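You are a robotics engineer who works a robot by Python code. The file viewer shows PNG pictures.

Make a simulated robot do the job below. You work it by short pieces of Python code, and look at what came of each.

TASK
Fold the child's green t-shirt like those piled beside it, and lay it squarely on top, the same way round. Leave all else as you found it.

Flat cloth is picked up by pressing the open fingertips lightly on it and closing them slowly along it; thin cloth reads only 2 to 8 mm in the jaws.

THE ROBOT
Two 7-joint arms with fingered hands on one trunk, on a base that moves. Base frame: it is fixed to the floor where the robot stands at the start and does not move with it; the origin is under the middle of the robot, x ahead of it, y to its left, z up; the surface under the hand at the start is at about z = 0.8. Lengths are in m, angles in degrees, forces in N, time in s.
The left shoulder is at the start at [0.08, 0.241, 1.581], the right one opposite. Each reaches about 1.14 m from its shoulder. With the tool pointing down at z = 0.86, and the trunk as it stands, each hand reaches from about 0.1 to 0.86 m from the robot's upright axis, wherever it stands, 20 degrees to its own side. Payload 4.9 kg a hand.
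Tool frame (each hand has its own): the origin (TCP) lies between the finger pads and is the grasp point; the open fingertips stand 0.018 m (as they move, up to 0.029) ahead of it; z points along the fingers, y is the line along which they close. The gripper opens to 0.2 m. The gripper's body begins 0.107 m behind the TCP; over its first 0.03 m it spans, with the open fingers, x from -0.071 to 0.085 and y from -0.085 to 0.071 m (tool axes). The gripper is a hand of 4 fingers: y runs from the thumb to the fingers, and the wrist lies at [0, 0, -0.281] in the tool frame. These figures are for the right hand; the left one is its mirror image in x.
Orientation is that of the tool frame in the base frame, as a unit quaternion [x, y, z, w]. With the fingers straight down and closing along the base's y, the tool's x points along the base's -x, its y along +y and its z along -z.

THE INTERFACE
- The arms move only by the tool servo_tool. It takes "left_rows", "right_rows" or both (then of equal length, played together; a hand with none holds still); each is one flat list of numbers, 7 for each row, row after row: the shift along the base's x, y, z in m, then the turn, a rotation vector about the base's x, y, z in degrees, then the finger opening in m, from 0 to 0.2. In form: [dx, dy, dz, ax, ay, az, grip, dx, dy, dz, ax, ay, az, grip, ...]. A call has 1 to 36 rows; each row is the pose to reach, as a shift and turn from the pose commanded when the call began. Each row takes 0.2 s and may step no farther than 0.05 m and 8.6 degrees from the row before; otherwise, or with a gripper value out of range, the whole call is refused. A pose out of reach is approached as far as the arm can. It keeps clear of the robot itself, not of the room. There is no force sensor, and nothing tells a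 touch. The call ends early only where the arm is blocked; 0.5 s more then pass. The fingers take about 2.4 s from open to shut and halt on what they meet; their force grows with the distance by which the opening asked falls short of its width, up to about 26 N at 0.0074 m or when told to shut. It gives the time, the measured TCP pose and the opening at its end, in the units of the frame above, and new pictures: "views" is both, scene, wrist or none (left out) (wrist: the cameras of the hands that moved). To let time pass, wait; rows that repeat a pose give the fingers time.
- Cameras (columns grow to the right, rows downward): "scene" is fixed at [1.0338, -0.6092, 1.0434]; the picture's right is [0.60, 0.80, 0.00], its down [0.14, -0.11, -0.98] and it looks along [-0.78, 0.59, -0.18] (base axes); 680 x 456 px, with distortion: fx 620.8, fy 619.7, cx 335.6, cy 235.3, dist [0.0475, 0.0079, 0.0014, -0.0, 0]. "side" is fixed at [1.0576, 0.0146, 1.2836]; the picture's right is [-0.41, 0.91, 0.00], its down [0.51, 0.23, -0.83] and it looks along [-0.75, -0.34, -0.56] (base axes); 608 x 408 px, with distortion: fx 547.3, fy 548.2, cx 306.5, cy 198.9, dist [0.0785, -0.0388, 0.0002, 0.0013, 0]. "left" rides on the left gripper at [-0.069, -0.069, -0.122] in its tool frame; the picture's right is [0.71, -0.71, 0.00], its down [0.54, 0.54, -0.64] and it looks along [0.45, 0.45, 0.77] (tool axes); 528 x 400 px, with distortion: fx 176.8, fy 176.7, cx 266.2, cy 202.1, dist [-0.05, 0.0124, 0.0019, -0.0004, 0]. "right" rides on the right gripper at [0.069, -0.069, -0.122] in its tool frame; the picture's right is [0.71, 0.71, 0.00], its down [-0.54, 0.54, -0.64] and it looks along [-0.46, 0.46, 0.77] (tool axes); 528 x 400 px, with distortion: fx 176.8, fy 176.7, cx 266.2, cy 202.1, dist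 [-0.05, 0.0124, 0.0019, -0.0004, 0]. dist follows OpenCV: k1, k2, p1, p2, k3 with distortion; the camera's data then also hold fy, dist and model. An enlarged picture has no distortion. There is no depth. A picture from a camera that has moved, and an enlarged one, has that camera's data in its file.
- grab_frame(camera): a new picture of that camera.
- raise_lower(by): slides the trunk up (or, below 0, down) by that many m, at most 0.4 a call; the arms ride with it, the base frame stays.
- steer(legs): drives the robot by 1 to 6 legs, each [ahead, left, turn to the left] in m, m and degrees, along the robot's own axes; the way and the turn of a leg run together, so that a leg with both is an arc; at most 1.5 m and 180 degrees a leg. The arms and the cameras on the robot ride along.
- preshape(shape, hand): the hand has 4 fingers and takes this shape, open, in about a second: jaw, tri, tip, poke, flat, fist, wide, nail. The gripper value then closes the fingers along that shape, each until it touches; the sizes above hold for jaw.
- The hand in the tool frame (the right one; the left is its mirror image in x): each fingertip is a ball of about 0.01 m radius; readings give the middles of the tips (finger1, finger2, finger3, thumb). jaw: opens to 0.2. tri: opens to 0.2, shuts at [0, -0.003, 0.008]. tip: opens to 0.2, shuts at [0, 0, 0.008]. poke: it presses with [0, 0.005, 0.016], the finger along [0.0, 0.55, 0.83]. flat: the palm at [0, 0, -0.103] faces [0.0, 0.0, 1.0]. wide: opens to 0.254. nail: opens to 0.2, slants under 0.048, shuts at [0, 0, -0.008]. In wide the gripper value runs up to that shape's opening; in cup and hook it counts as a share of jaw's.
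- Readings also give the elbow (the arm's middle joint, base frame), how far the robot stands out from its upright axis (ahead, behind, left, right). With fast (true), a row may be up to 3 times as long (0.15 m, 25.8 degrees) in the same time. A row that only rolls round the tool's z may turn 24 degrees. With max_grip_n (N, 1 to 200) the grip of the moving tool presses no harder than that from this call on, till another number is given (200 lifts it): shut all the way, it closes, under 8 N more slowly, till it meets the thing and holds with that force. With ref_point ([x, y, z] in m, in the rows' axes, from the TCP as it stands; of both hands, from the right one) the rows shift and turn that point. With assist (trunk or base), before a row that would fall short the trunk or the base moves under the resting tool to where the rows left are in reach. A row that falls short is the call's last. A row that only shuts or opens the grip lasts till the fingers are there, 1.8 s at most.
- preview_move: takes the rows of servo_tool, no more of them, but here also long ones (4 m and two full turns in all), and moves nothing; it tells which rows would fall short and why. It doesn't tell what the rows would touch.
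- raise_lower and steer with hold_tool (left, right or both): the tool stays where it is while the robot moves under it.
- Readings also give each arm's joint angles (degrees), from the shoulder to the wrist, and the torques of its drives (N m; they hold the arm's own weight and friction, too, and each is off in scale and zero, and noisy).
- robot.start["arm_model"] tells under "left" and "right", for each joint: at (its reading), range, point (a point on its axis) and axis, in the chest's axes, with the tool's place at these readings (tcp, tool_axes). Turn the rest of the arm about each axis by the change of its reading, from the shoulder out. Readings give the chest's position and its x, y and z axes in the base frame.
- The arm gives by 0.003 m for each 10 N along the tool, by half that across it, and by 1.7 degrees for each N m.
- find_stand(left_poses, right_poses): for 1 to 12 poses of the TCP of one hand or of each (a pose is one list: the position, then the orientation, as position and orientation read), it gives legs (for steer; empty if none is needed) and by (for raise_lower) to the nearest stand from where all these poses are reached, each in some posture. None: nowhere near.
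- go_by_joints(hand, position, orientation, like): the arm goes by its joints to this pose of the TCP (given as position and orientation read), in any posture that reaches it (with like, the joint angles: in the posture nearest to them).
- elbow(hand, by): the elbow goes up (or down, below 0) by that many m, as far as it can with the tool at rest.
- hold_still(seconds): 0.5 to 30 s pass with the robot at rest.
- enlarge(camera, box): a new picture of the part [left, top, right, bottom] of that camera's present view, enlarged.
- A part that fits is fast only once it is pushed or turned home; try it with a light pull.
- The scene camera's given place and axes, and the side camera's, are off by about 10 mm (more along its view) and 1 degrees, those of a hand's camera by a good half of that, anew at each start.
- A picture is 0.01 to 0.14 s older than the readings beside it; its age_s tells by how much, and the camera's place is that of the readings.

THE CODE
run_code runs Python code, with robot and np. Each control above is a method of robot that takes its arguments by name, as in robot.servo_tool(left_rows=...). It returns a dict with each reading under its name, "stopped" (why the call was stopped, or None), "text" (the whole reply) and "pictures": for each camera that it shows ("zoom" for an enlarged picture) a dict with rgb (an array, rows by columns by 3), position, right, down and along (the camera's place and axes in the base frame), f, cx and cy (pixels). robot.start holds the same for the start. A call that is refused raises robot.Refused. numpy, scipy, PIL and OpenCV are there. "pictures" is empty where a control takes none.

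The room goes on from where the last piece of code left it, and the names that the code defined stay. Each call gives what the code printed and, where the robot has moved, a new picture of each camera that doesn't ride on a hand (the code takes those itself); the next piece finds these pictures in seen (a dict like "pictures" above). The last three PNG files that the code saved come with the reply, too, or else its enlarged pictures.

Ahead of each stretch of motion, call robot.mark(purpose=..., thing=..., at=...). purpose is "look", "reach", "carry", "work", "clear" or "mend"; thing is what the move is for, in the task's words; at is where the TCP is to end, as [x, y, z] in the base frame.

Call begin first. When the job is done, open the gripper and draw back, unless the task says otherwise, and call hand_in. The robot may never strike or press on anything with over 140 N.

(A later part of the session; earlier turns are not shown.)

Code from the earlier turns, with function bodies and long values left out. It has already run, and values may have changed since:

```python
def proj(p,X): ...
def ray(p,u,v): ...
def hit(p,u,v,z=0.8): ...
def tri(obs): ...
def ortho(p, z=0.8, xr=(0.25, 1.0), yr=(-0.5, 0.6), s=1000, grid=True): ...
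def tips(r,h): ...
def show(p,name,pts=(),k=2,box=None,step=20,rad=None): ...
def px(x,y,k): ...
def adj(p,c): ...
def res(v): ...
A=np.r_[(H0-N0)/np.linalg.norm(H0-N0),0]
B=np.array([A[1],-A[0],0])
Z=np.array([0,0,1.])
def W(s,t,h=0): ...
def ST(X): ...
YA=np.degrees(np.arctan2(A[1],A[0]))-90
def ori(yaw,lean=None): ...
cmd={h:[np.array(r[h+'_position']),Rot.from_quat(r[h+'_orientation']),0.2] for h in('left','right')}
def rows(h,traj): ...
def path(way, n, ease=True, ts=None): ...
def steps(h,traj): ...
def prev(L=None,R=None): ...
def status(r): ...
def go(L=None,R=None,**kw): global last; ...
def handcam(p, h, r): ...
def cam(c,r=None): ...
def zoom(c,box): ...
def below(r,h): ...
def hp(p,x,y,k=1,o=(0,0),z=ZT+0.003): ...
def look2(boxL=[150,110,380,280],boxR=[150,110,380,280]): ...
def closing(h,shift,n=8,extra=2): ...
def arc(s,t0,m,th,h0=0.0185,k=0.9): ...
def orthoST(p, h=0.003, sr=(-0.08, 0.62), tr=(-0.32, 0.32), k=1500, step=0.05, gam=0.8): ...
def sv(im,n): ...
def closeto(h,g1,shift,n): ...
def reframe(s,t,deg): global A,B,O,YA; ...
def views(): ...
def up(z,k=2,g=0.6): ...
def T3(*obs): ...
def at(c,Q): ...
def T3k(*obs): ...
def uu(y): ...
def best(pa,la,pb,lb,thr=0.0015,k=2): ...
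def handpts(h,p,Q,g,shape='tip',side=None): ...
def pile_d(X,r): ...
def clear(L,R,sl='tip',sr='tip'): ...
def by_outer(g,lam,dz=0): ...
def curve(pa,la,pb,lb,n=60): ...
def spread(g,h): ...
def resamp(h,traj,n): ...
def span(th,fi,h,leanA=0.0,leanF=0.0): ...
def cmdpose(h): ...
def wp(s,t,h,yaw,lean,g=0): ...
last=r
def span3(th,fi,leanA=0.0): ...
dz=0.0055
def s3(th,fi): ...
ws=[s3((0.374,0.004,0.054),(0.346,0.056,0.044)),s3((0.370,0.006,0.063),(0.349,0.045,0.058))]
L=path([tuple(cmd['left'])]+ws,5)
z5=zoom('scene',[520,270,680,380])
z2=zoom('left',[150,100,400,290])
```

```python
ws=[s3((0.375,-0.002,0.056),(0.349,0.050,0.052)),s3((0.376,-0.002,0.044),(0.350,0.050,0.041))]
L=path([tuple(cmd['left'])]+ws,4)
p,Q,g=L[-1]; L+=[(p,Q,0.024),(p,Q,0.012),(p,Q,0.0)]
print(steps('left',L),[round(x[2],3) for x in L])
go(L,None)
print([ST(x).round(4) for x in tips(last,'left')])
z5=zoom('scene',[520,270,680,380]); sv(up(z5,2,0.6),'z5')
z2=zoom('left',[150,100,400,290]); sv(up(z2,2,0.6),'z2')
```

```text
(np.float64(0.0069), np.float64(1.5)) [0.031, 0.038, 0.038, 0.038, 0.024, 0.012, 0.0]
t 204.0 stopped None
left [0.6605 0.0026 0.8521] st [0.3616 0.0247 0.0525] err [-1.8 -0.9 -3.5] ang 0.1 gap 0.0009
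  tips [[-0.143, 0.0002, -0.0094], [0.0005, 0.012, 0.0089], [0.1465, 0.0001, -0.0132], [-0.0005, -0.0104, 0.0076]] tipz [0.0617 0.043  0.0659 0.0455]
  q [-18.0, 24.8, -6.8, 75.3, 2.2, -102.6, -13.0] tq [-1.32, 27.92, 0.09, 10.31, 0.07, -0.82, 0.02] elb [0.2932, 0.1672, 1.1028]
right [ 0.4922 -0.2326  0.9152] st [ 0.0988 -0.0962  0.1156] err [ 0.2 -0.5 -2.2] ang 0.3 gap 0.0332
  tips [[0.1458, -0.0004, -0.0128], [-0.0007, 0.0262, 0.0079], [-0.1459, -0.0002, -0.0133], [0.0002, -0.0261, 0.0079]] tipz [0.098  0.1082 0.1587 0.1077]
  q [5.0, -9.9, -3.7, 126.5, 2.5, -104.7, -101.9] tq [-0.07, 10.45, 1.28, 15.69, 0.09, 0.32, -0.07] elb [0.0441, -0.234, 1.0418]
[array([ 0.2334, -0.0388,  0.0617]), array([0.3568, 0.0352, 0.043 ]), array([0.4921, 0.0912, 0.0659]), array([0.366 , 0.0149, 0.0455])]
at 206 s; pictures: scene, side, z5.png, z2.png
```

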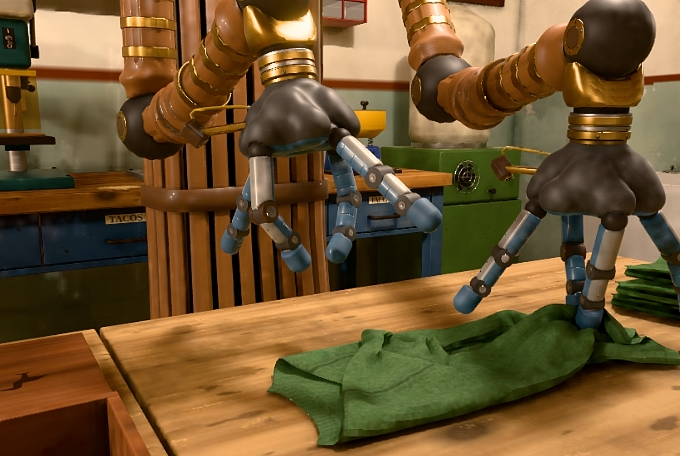

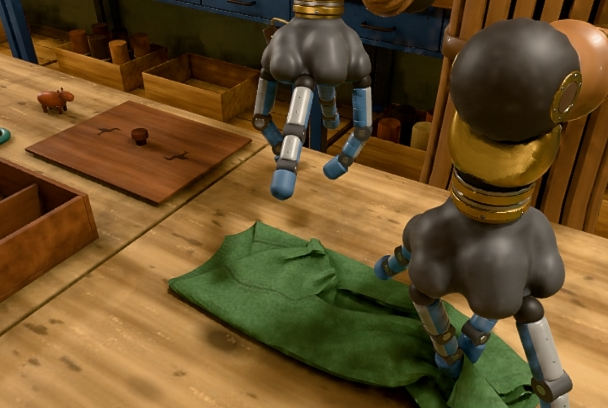

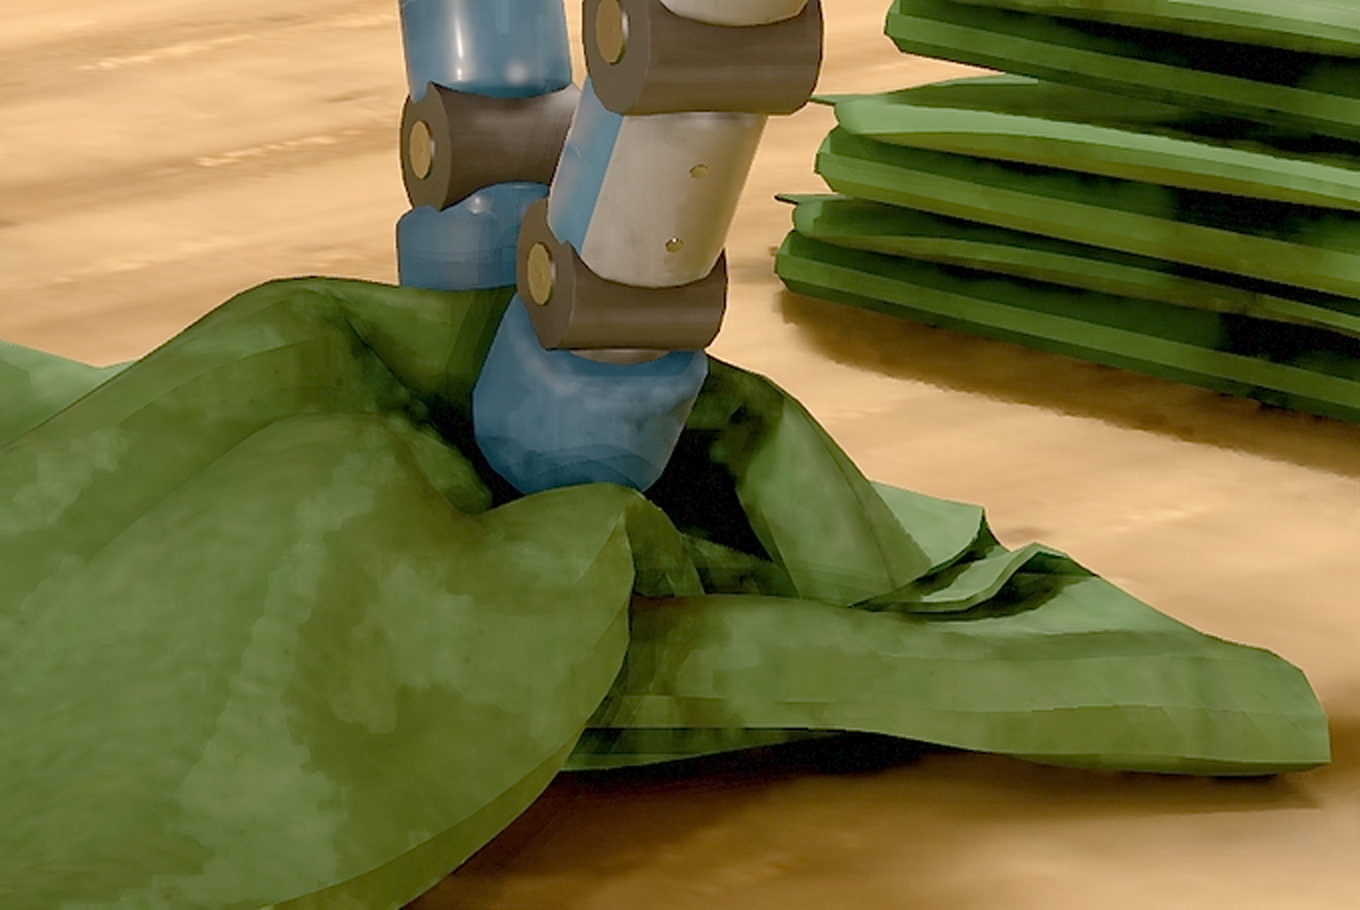

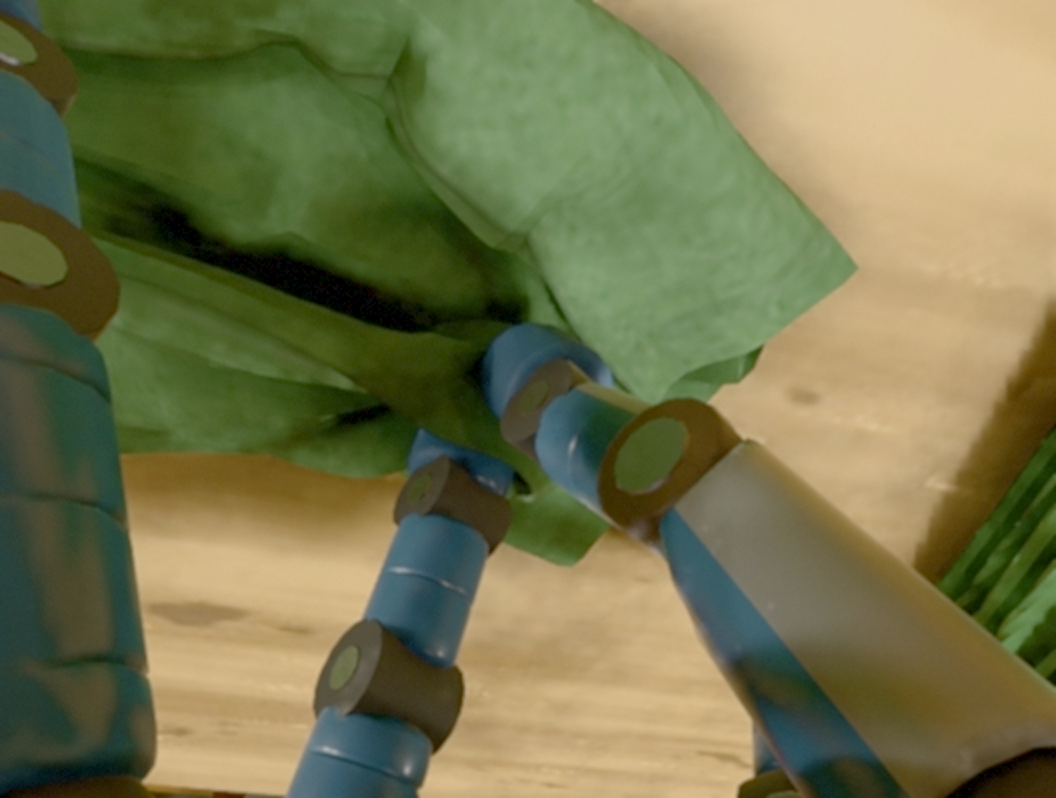

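```python
L=path([tuple(cmd['left']),wp(0.368,0.042,0.078,YA-112,B*2),wp(0.378,0.075,0.108,YA-105,B*0)],7)
print(steps('left',L)); clear(L,None)
robot.mark(purpose='work',thing="green t-shirt, far side fold at the hem",at=[float(x) for x in L[-1][0]])
go(L,None)
z5=zoom('scene',[480,250,680,400]); sv(up(z5,2,0.6),'z5')
z2=zoom('left',[130,60,400,290]); sv(up(z2,2,0.6),'z2')
```

```text
(np.float64(0.0138), np.float64(2.2))
hands [110, 106, 101, 96, 93, 92, 93]
pile [64, 62, 62, 63, 65, 67, 69]
lowL [41, 51, 63, 73, 82, 89, 94]
lowR [86, 86, 86, 86, 86, 86, 86]
t 208.0 stopped None
left [0.713  0.0078 0.9146] st [0.3766 0.0753 0.115 ] err [ 0.  -1.5 -1. ] ang 0.4 gap 0.0002
  tips [[-0.1273, -0.0005, 0.0024], [0.0035, 0.0097, 0.0134], [0.1158, -0.0003, 0.007], [0.0005, -0.0058, 0.0103]] tipz [0.1131 0.1015 0.1075 0.1047]
  q [-17.7, 30.4, -3.8, 75.2, 2.3, -105.6, -4.5] tq [-0.97, 29.88, -0.04, 10.5, 0.11, -0.75, 0.04] elb [0.3282, 0.1592, 1.1244]
right [ 0.4923 -0.2326  0.9152] st [ 0.0988 -0.0961  0.1156] err [ 0.3 -0.5 -2.2] ang 0.3 gap 0.0332
  tips [[0.1458, -0.0004, -0.0128], [-0.0007, 0.0262, 0.0079], [-0.1459, -0.0002, -0.0133], [0.0002, -0.0261, 0.0079]] tipz [0.098  0.1082 0.1587 0.1077]
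  q [5.0, -10.0, -3.7, 126.5, 2.5, -104.7, -101.9] tq [-0.23, 9.99, 1.26, 16.03, 0.05, 0.31, -0.06] elb [0.0441, -0.234, 1.0418]
at 209 s; pictures: scene, side, z5.png, z2.png
```

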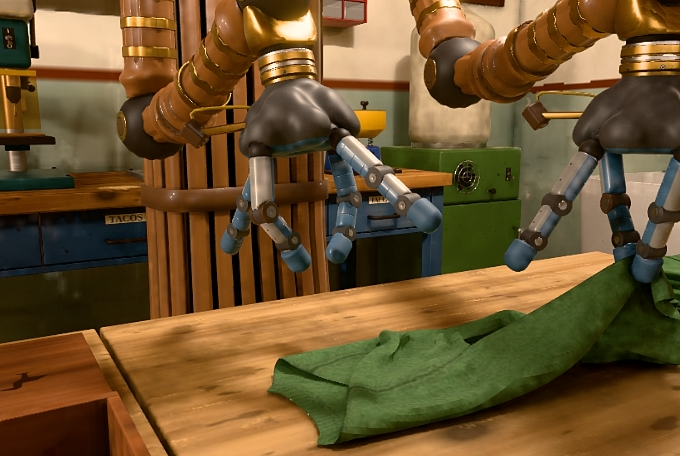

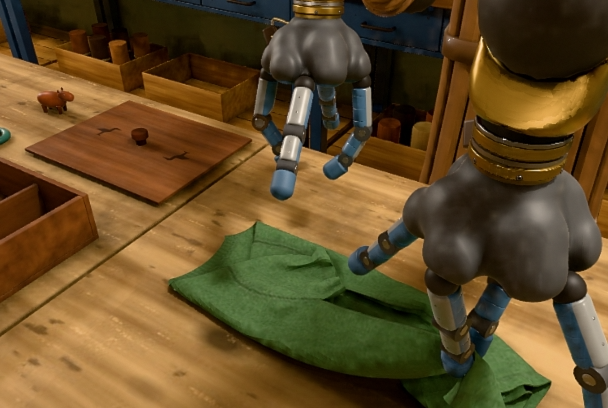

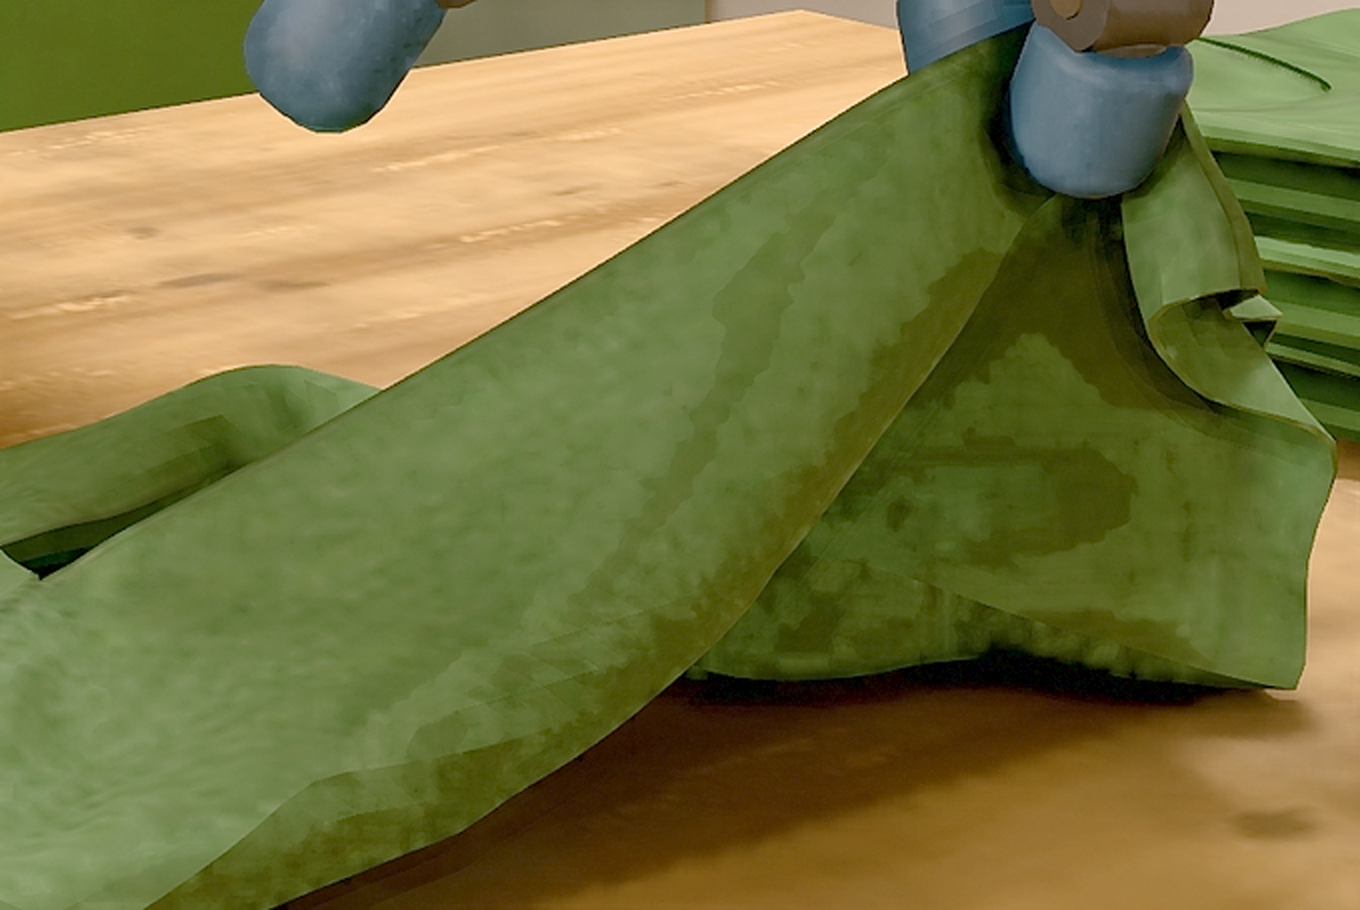

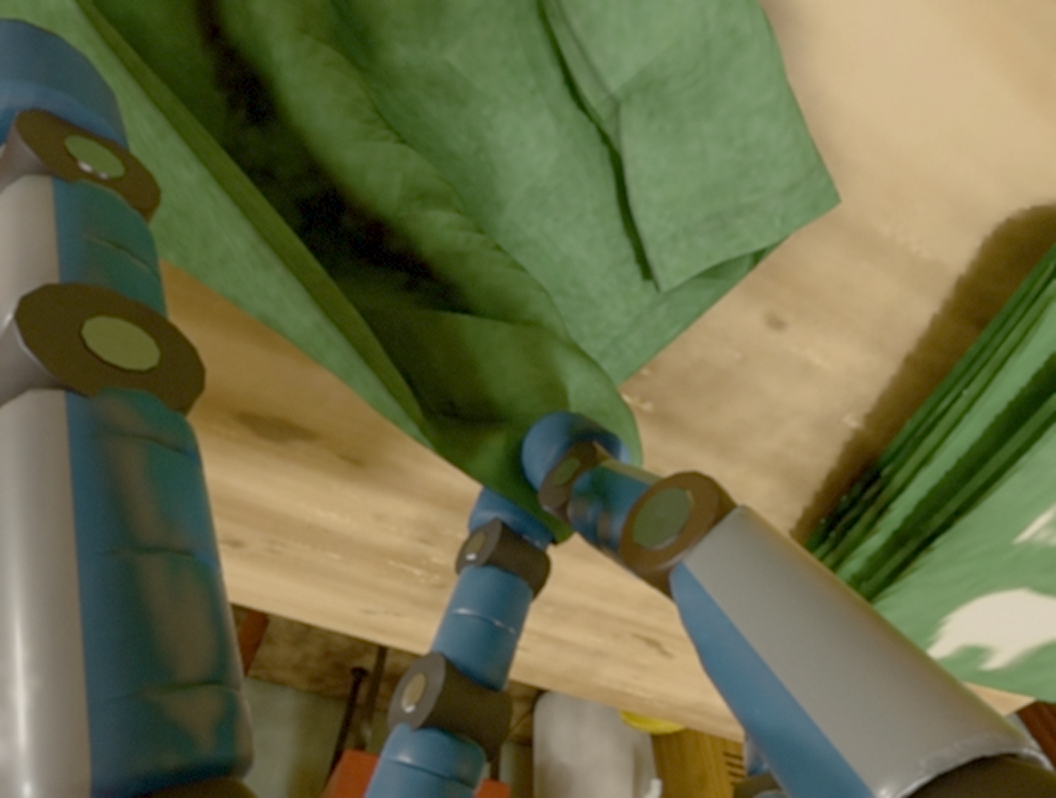

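```python
L=path([tuple(cmd['left']),wp(0.373,0.115,0.098,YA-108,B*0),wp(0.366,0.152,0.070,YA-112,B*3)],7)
print(steps('left',L)); clear(L,None); prev(L)
go(L,None)
z5=zoom('scene',[480,270,680,420]); sv(up(z5,2,0.6),'z5')
z2=zoom('left',[130,60,400,290]); sv(up(z2,2,0.6),'z2')
```

```text
(np.float64(0.0151), np.float64(1.6))
hands [93, 95, 99, 104, 110, 116, 121]
pile [71, 74, 77, 81, 87, 94, 99]
lowL [93, 90, 86, 79, 71, 62, 56]
lowR [86, 86, 86, 86, 86, 86, 86]
every row is in reach
left fingertips at the last pose, as now bent (base frame): [[0.717, -0.124, 0.874], [0.795, -0.02, 0.86], [0.848, 0.08, 0.864], [0.781, -0.014, 0.864]]
t 211.0 stopped None
left [ 0.7885 -0.0179  0.8744] st [0.3656 0.1543 0.0748] err [ 1.8 -0.8 -3.2] ang 0.1 gap 0.0002
  tips [[-0.1273, -0.0005, 0.0024], [0.0035, 0.0097, 0.0134], [0.1158, -0.0003, 0.007], [0.0005, -0.0058, 0.0103]] tipz [0.0751 0.0609 0.0654 0.0648]
  q [-18.2, 46.7, -4.8, 41.2, 4.0, -90.7, -11.5] tq [-1.82, 37.17, 0.52, 10.07, 0.22, -0.76, 0.01] elb [0.4163, 0.1272, 1.2151]
right [ 0.492  -0.2327  0.9154] st [ 0.0987 -0.0963  0.1158] err [ 0.  -0.6 -2. ] ang 0.3 gap 0.0332
  tips [[0.1458, -0.0004, -0.0128], [-0.0007, 0.0262, 0.0079], [-0.1459, -0.0002, -0.0133], [0.0002, -0.0261, 0.0079]] tipz [0.0982 0.1084 0.1589 0.1079]
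  q [5.0, -10.0, -3.7, 126.6, 2.5, -104.7, -101.9] tq [-0.53, 10.41, 1.32, 15.94, 0.12, 0.32, -0.08] elb [0.0427, -0.2332, 1.043]
at 212 s; pictures: scene, side, z5.png, z2.png
```

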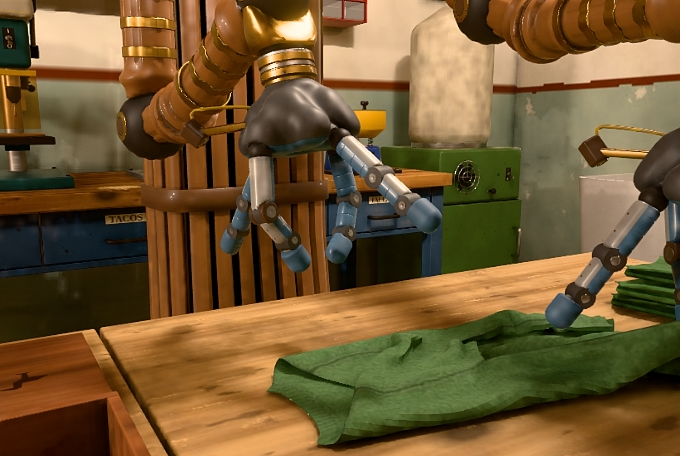

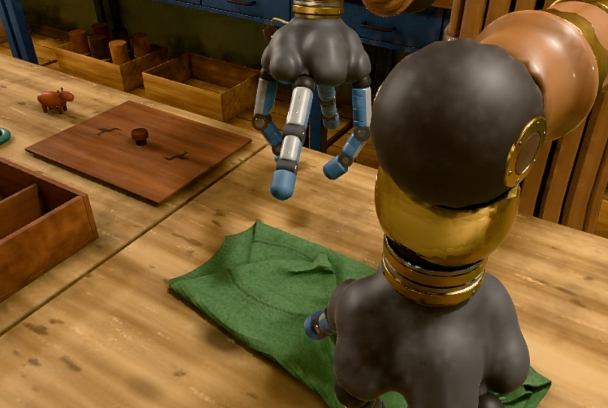

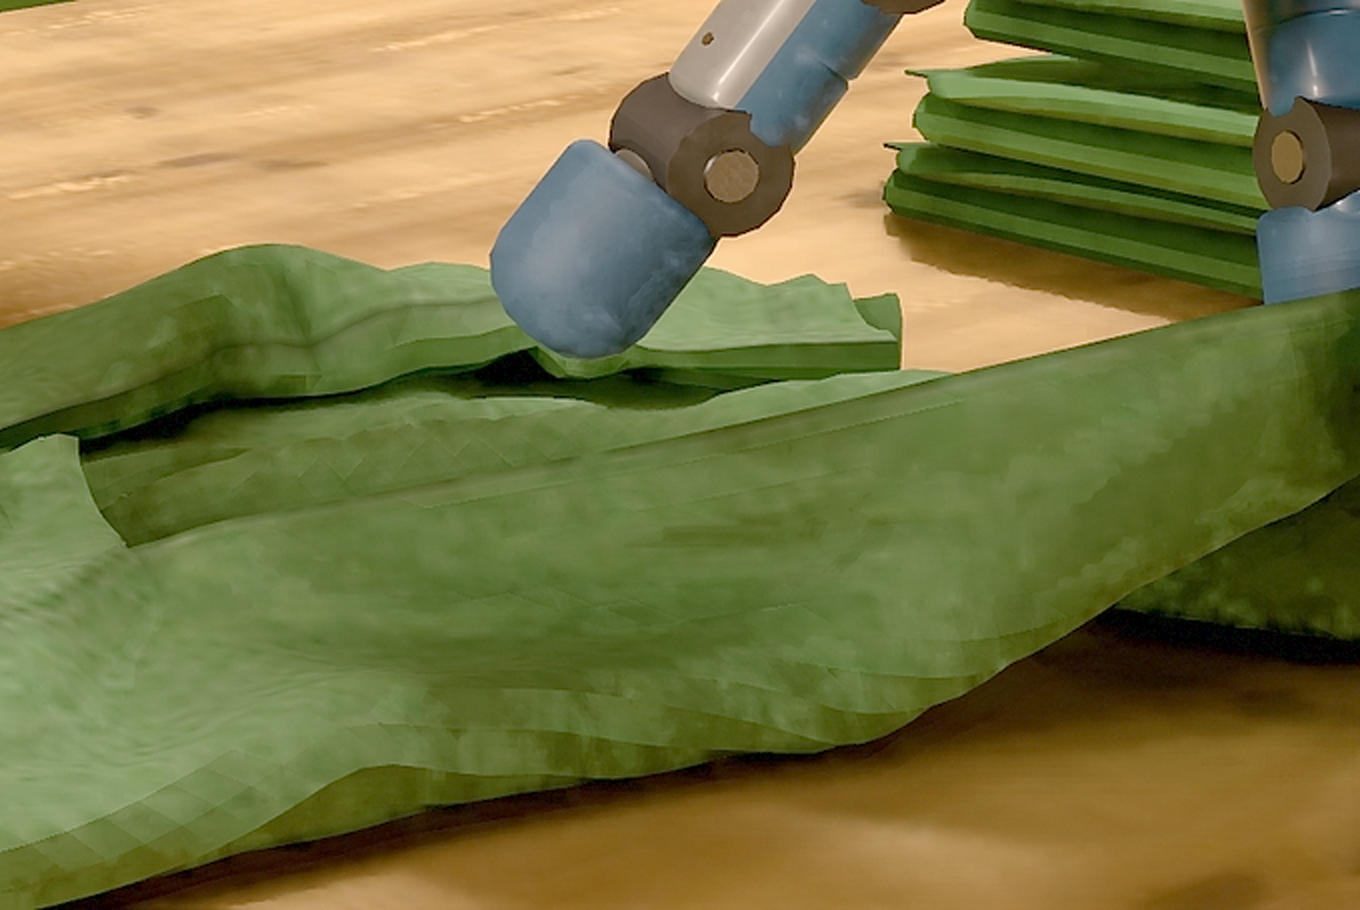

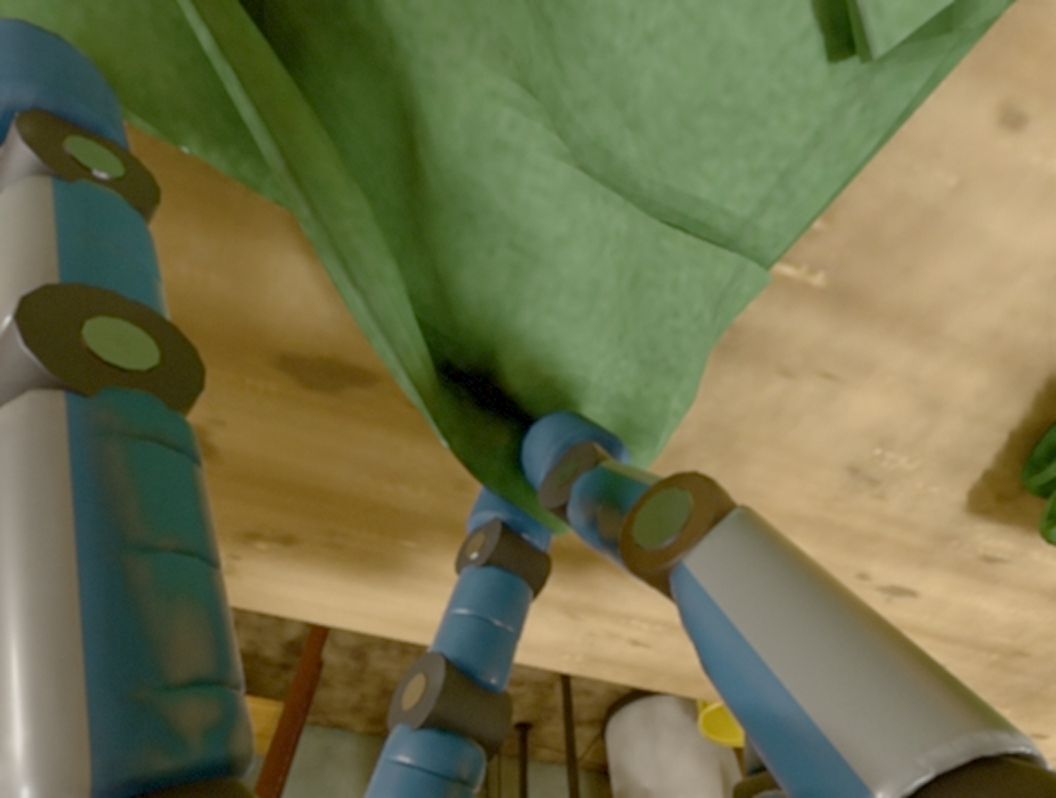

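```python
ws=[wp(0.366,0.156,0.058,YA-108,B*1),wp(0.370,0.128,0.066,YA-98,-B*8-A*2),wp(0.374,0.100,0.058,YA-90,-B*20-A*4),wp(0.376,0.082,0.048,YA-86,-B*30-A*5)]
L=path([tuple(cmd['left'])]+ws,11,ts=[0,0.15,0.45,0.75,1])
print(steps('left',L)); clear(L,None); clear([(L[-1][0],L[-1][1],0.05)],None); prev(L)
```

```text
(np.float64(0.014), np.float64(5.5))
hands [125, 129, 128, 123, 118, 114, 113, 112, 112, 113, 113]
pile [97, 94, 87, 75, 66, 59, 53, 48, 44, 41, 40]
lowL [49, 44, 45, 49, 49, 47, 42, 39, 36, 32, 29]
lowR [86, 86, 86, 86, 86, 86, 86, 86, 86, 86, 86]
hands [99]
pile [14]
lowL [16]
lowR [86]
every row is in reach
left fingertips at the last pose, as now bent (base frame): [[0.702, -0.12, 0.843], [0.73, 0.008, 0.844], [0.731, 0.121, 0.85], [0.715, 0.006, 0.839]]
at 212 s; pictures: scene, side
```

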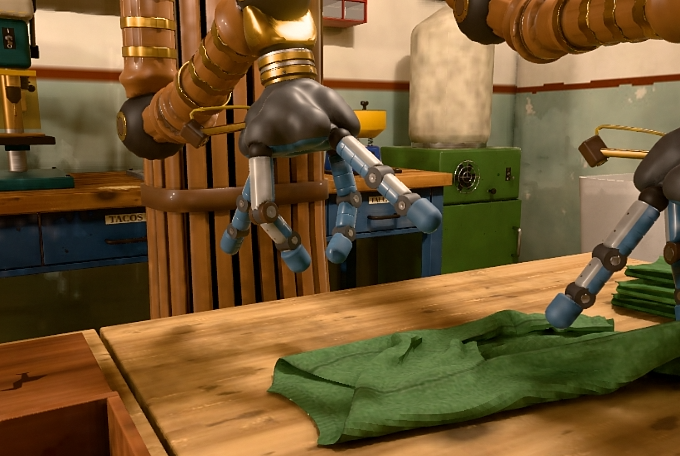

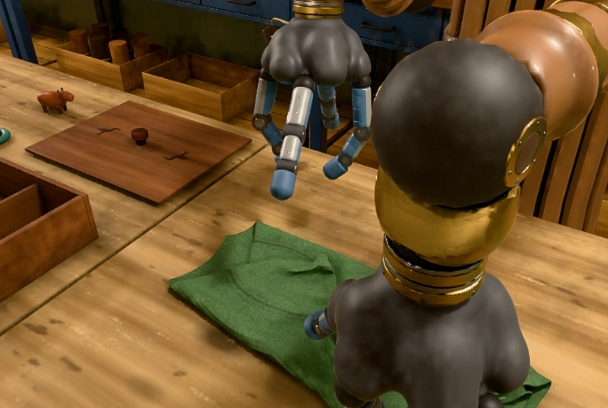

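```python
robot.mark(purpose='work',thing="green t-shirt, far side fold at the hem",at=[float(x) for x in L[-1][0]])
go(L,None)
z5=zoom('scene',[480,270,680,420]); sv(up(z5,2,0.6),'z5')
z2=zoom('left',[130,60,400,290]); sv(up(z2,2,0.6),'z2')
z4=zoom('side',[330,250,608,408]); sv(up(z4,2,0.6),'z4')
```

```text
t 214.4 stopped None
left [0.7137 0.0059 0.8508] st [0.3748 0.0764 0.0512] err [-1.7 -0.2 -3.7] ang 0.2 gap 0.0002
  tips [[-0.1273, -0.0005, 0.0024], [0.0028, 0.009, 0.0132], [0.1158, -0.0003, 0.007], [0.0005, -0.0058, 0.0103]] tipz [0.0427 0.0444 0.0506 0.0394]
  q [-20.9, 11.3, -5.1, 89.1, -11.6, -72.7, 20.0] tq [-1.04, 22.47, -0.09, 11.35, -0.33, 0.28, 0.05] elb [0.1998, 0.1921, 1.0618]
right [ 0.4924 -0.2325  0.9151] st [ 0.099  -0.096   0.1155] err [ 0.4 -0.4 -2.3] ang 0.3 gap 0.0332
  tips [[0.1458, -0.0004, -0.0128], [-0.0007, 0.0262, 0.0079], [-0.1459, -0.0002, -0.0133], [0.0002, -0.0261, 0.0079]] tipz [0.0979 0.1081 0.1586 0.1076]
  q [5.0, -9.9, -3.7, 126.4, 2.5, -104.7, -101.8] tq [-0.27, 10.76, 1.44, 16.68, 0.03, 0.31, -0.06] elb [0.0476, -0.2336, 1.0439]
at 214 s; pictures: scene, side, z5.png, z2.png, z4.png
```

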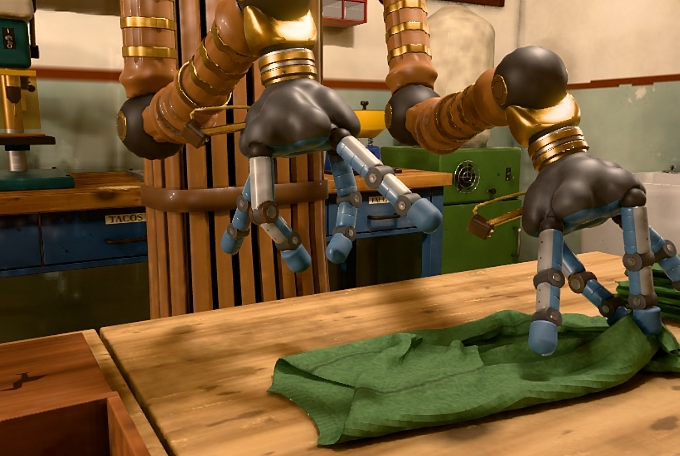

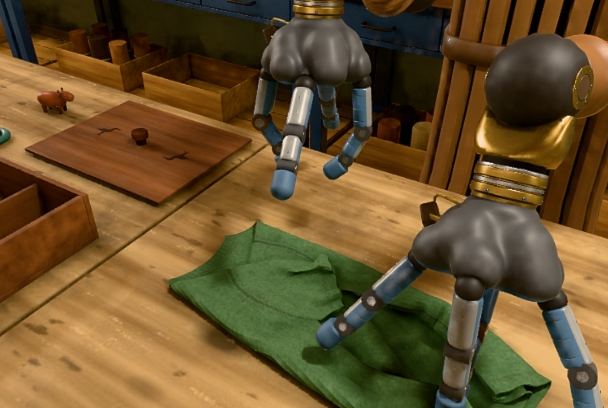

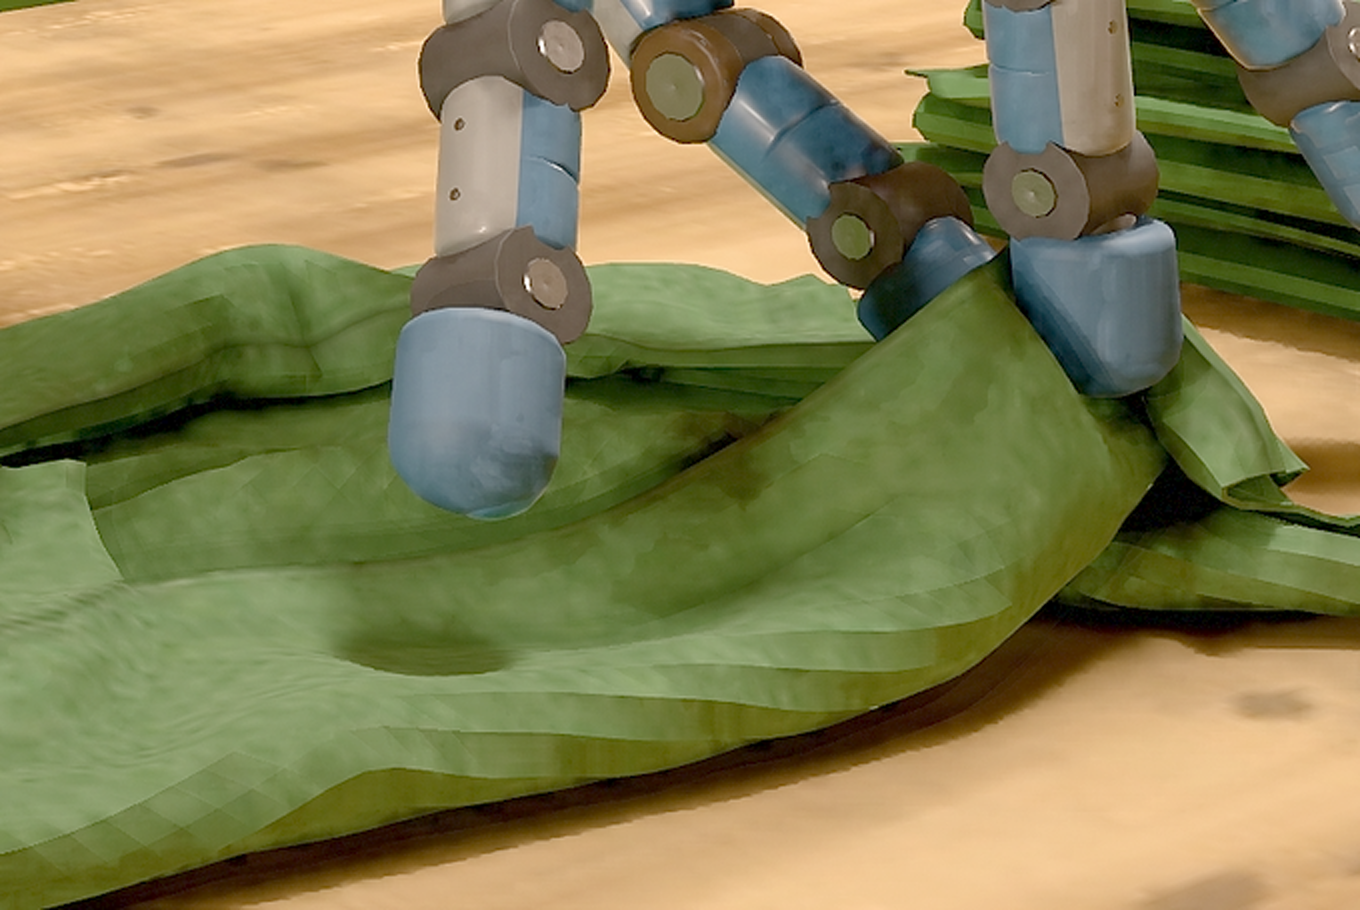

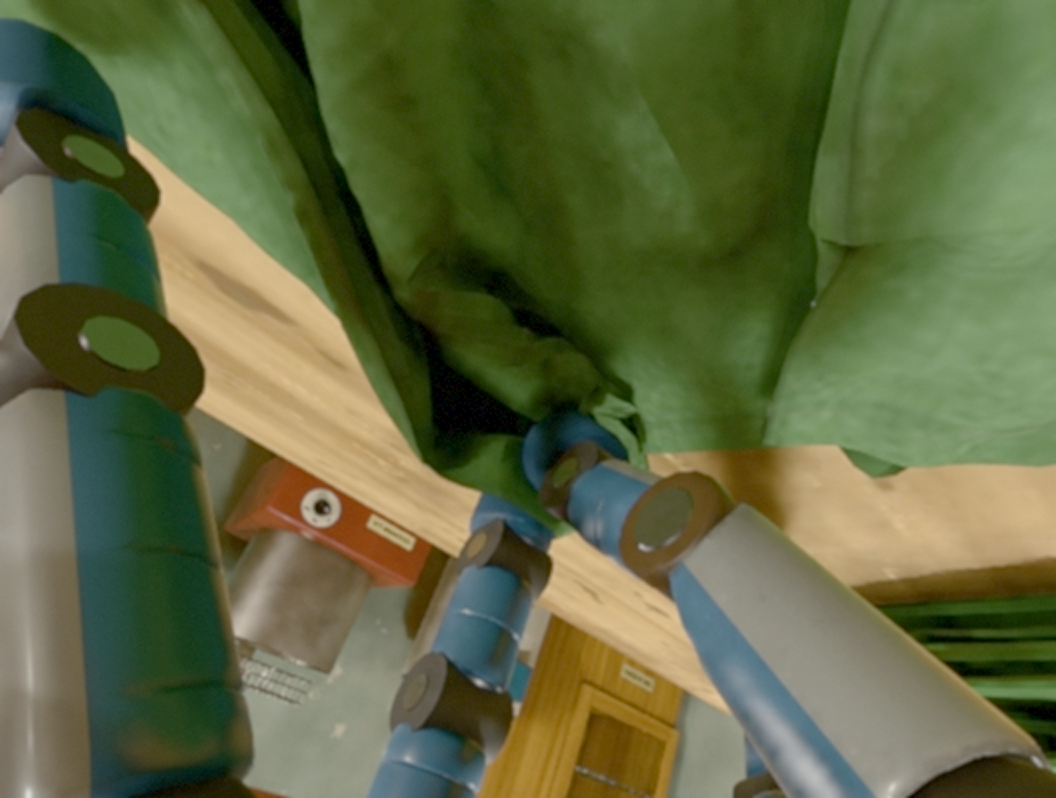

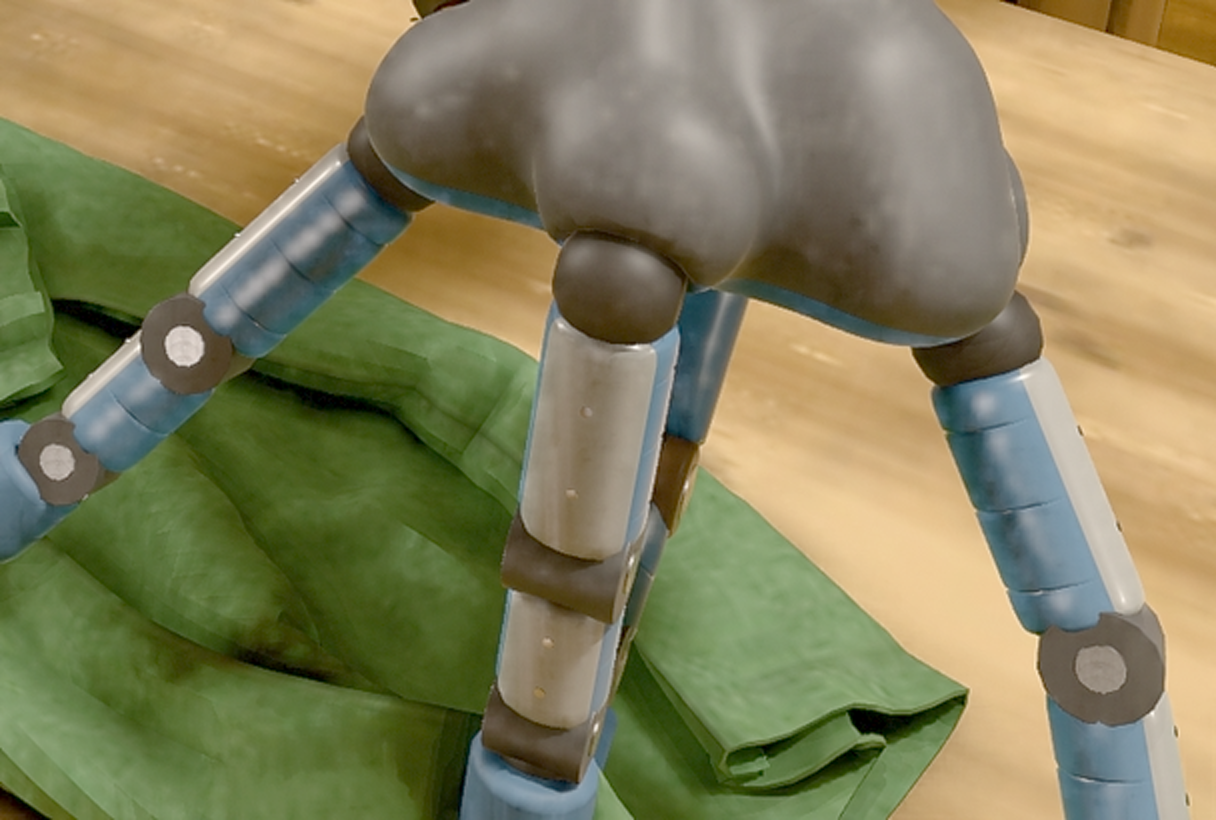

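```python
w1=wp(0.376,0.062,0.044,YA-88,-B*32-A*6)
L=path([tuple(cmd['left']),w1],3)
p,Q,g=L[-1]
L+=[(p-0.002*A-0.006*B+0.004*Z,Q,0.022),(p-0.004*A-0.014*B+0.010*Z,Q,0.04)]
L+=path([L[-1],wp(0.368,0.04,0.085,YA-95,-B*24-A*5,0.045),wp(0.368,0.055,0.115,YA-110,-B*12-A*2,0.045)],6)
print(steps('left',L)); clear(L,None)
robot.mark(purpose='clear',thing="green t-shirt, far hem flap",at=[float(x) for x in L[-1][0]])
```

```text
(np.float64(0.0157), np.float64(6.1))
hands [113, 113, 114, 96, 90, 82, 73, 68, 66, 65, 66]
pile [39, 37, 36, 15, 19, 33, 51, 66, 78, 87, 91]
lowL [28, 26, 24, 23, 24, 37, 53, 68, 81, 90, 95]
lowR [86, 86, 86, 86, 86, 86, 86, 86, 86, 86, 86]
at 214 s; pictures: none, as the robot has not moved
```

```python
go(L,None)
z5=zoom('scene',[480,270,680,420]); sv(up(z5,2,0.6),'z5')
z2=zoom('left',[110,30,400,260]); sv(up(z2,2,0.6),'z2')
cl=cam('left'); sv(orthoST(cl,h=0.012,sr=(0.1,0.5),tr=(-0.11,0.17),k=2500,step=0.025,gam=0.6),'o2')
```

```text
t 216.9 stopped None
left [0.6888 0.003  0.9193] st [0.3673 0.0524 0.1197] err [-1.  -0.3 -3.1] ang 0.3 gap 0.0448
  tips [[-0.146, 0.0003, -0.0131], [0.0003, 0.0328, 0.0083], [0.1453, 0.0, -0.0124], [0.0005, -0.0316, 0.0075]] tipz [0.1178 0.1175 0.1465 0.1067]
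  q [-18.6, 20.4, -6.2, 90.6, -2.6, -99.6, -7.1] tq [-1.23, 24.93, -0.13, 10.99, 0.03, -0.23, 0.06] elb [0.2645, 0.1762, 1.0875]
right [ 0.4921 -0.2339  0.9153] st [ 0.0975 -0.096   0.1157] err [ 0.1 -1.8 -2.1] ang 0.3 gap 0.0332
  tips [[0.1458, -0.0004, -0.0128], [-0.0007, 0.0262, 0.0079], [-0.1459, -0.0002, -0.0133], [0.0002, -0.0261, 0.0079]] tipz [0.0981 0.1083 0.1588 0.1078]
  q [5.0, -9.9, -3.7, 126.5, 2.4, -104.7, -101.8] tq [-0.13, 10.11, 1.65, 16.26, 0.15, 0.25, -0.12] elb [0.0476, -0.2336, 1.0439]
at 217 s; pictures: scene, side, z5.png, z2.png, o2.png
```

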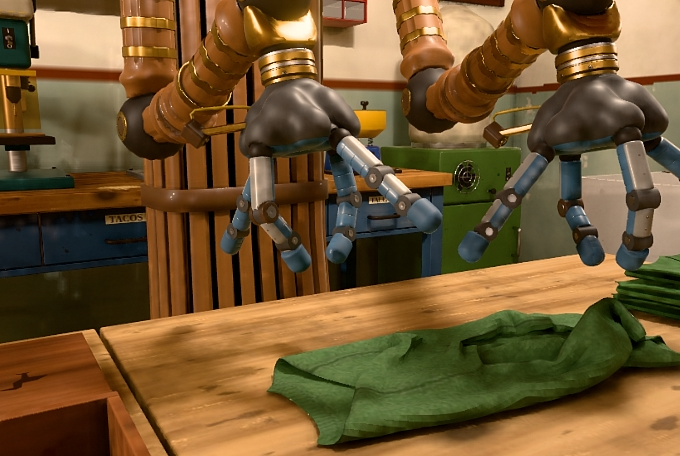

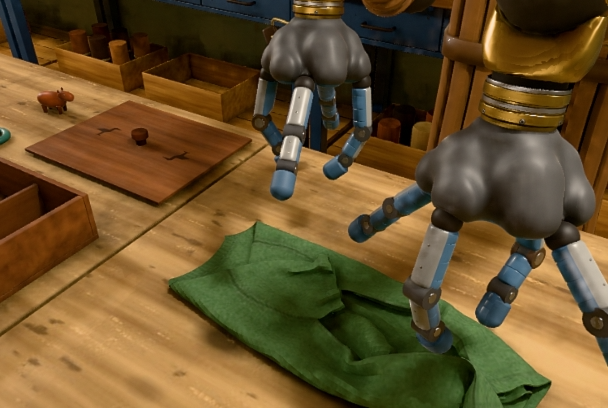

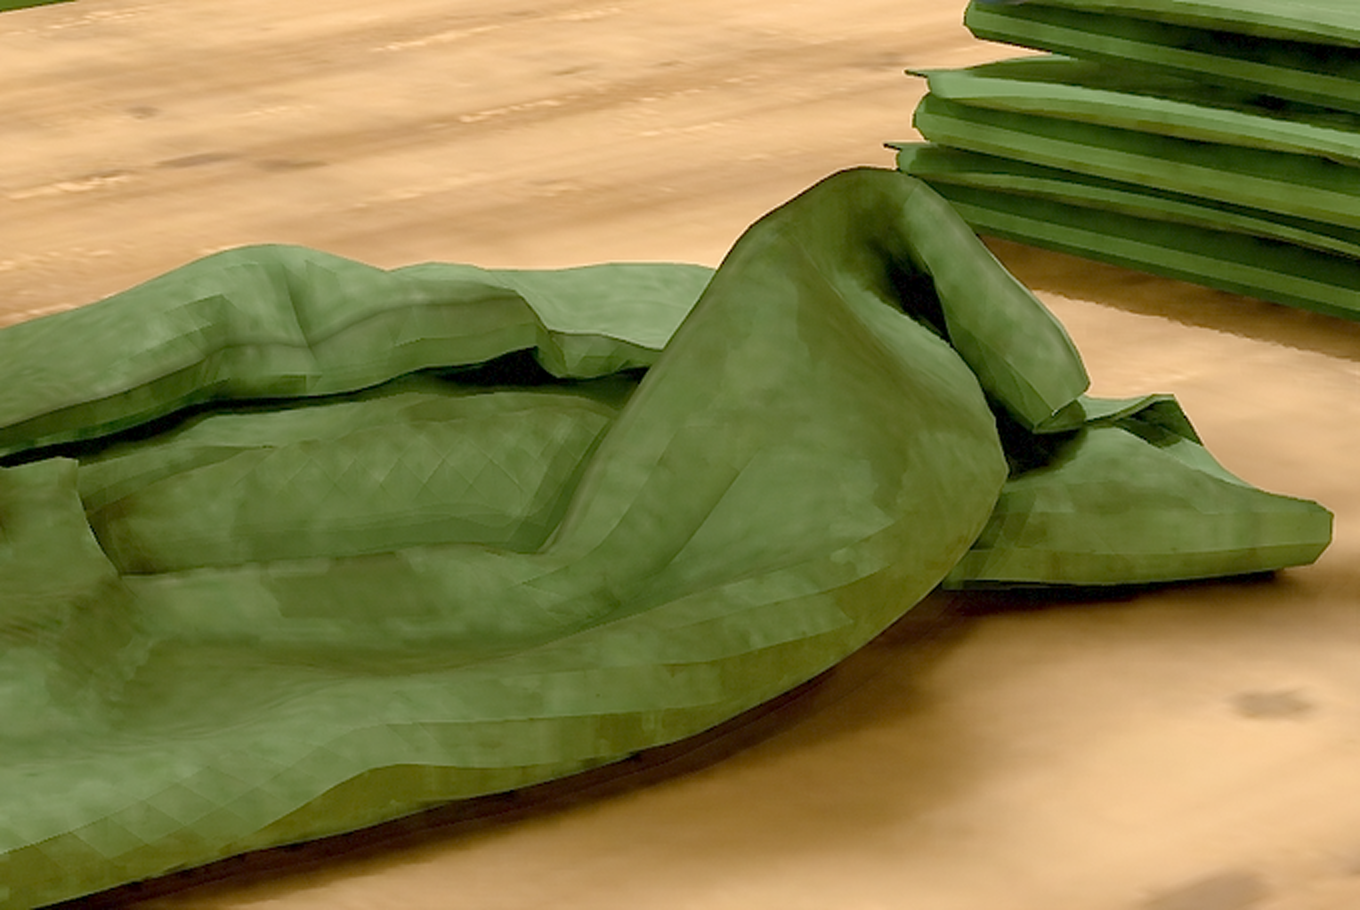

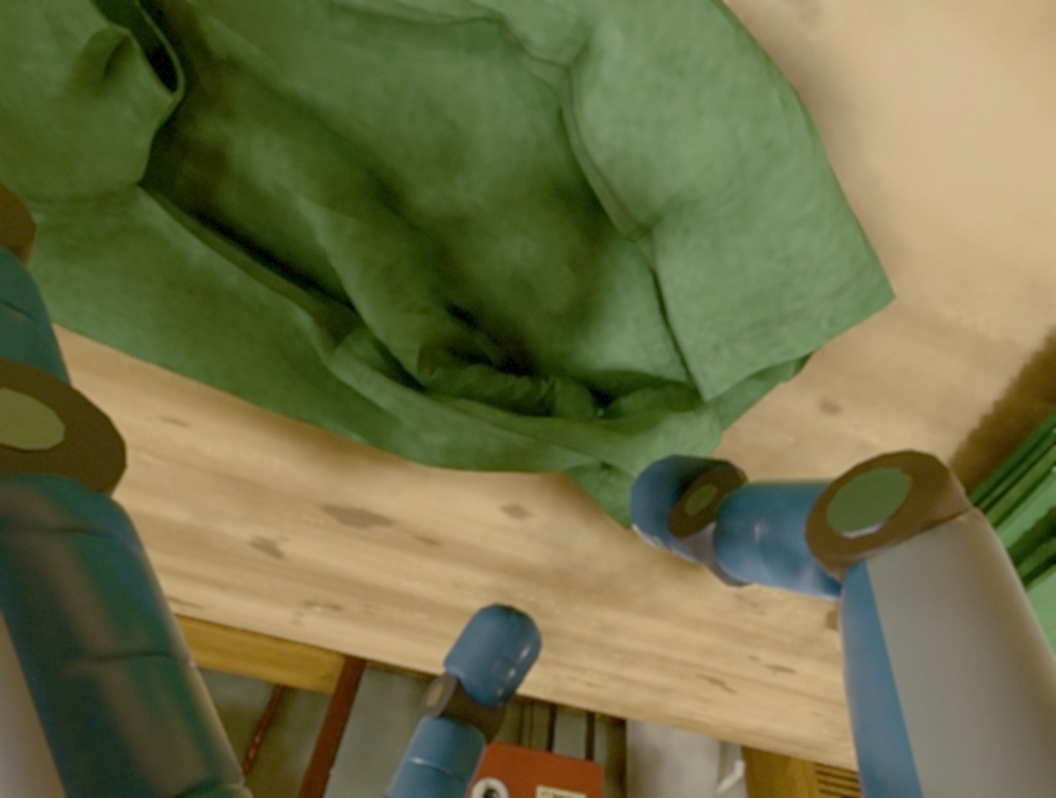

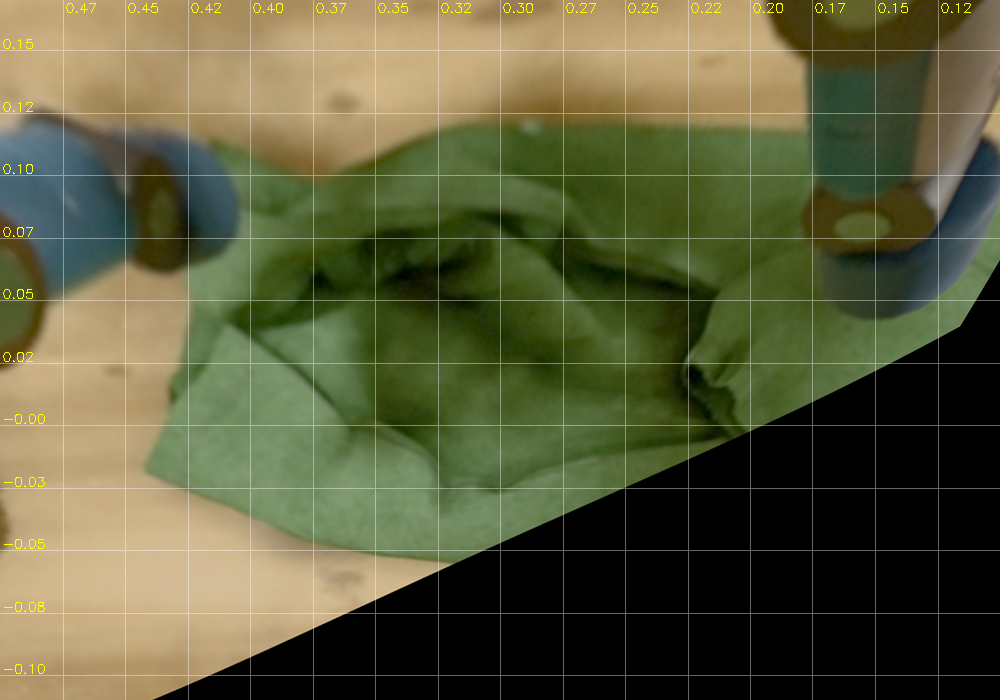

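```python
print('foot',T3k((z2,628,527,2),(z5,1330,530,2)))
print('peak'); curve(z2,[(470,425),(560,440),(600,450)],z5,[(640,380),(720,262),(790,200),(860,168),(910,176),(1000,260),(1080,360)])
print('far fold'); curve(z2,[(60,328),(200,385),(350,437),(440,465),(560,472)],z5,[(0,890),(300,830),(560,770),(700,715),(850,640),(960,550),(1005,470)])
z4=zoom('side',[380,290,608,408]); sv(up(z4,2,0.6),'z4')
```

```text
foot (array([0.4151, 0.1128, 0.0124]), [0.0005, 0.0005])
peak
(470, 425) [722. 260.] (array([0.3269, 0.0588, 0.0565]), [0.0002, 0.0002])
(560, 440) [785. 205.] (array([0.3539, 0.0483, 0.0601]), [0.0004, 0.0004])
(600, 450) [831. 181.] (array([0.3672, 0.0457, 0.0615]), [0.0003, 0.0003])
far fold
(60, 328) [280. 834.] (array([0.1792, 0.1198, 0.0109]), [0.0, 0.0])
(200, 385) [541. 774.] (array([0.2263, 0.1222, 0.0111]), [0.0004, 0.0004])
(350, 437) [803. 663.] (array([0.2853, 0.1172, 0.0151]), [0.0005, 0.0005])
(440, 465) [943. 564.] (array([0.3233, 0.1096, 0.0213]), [0.0, 0.0])
(560, 472) [1005.  470.] (array([0.3681, 0.0872, 0.023 ]), [0.002, 0.002])
at 217 s; pictures: z4.png
```

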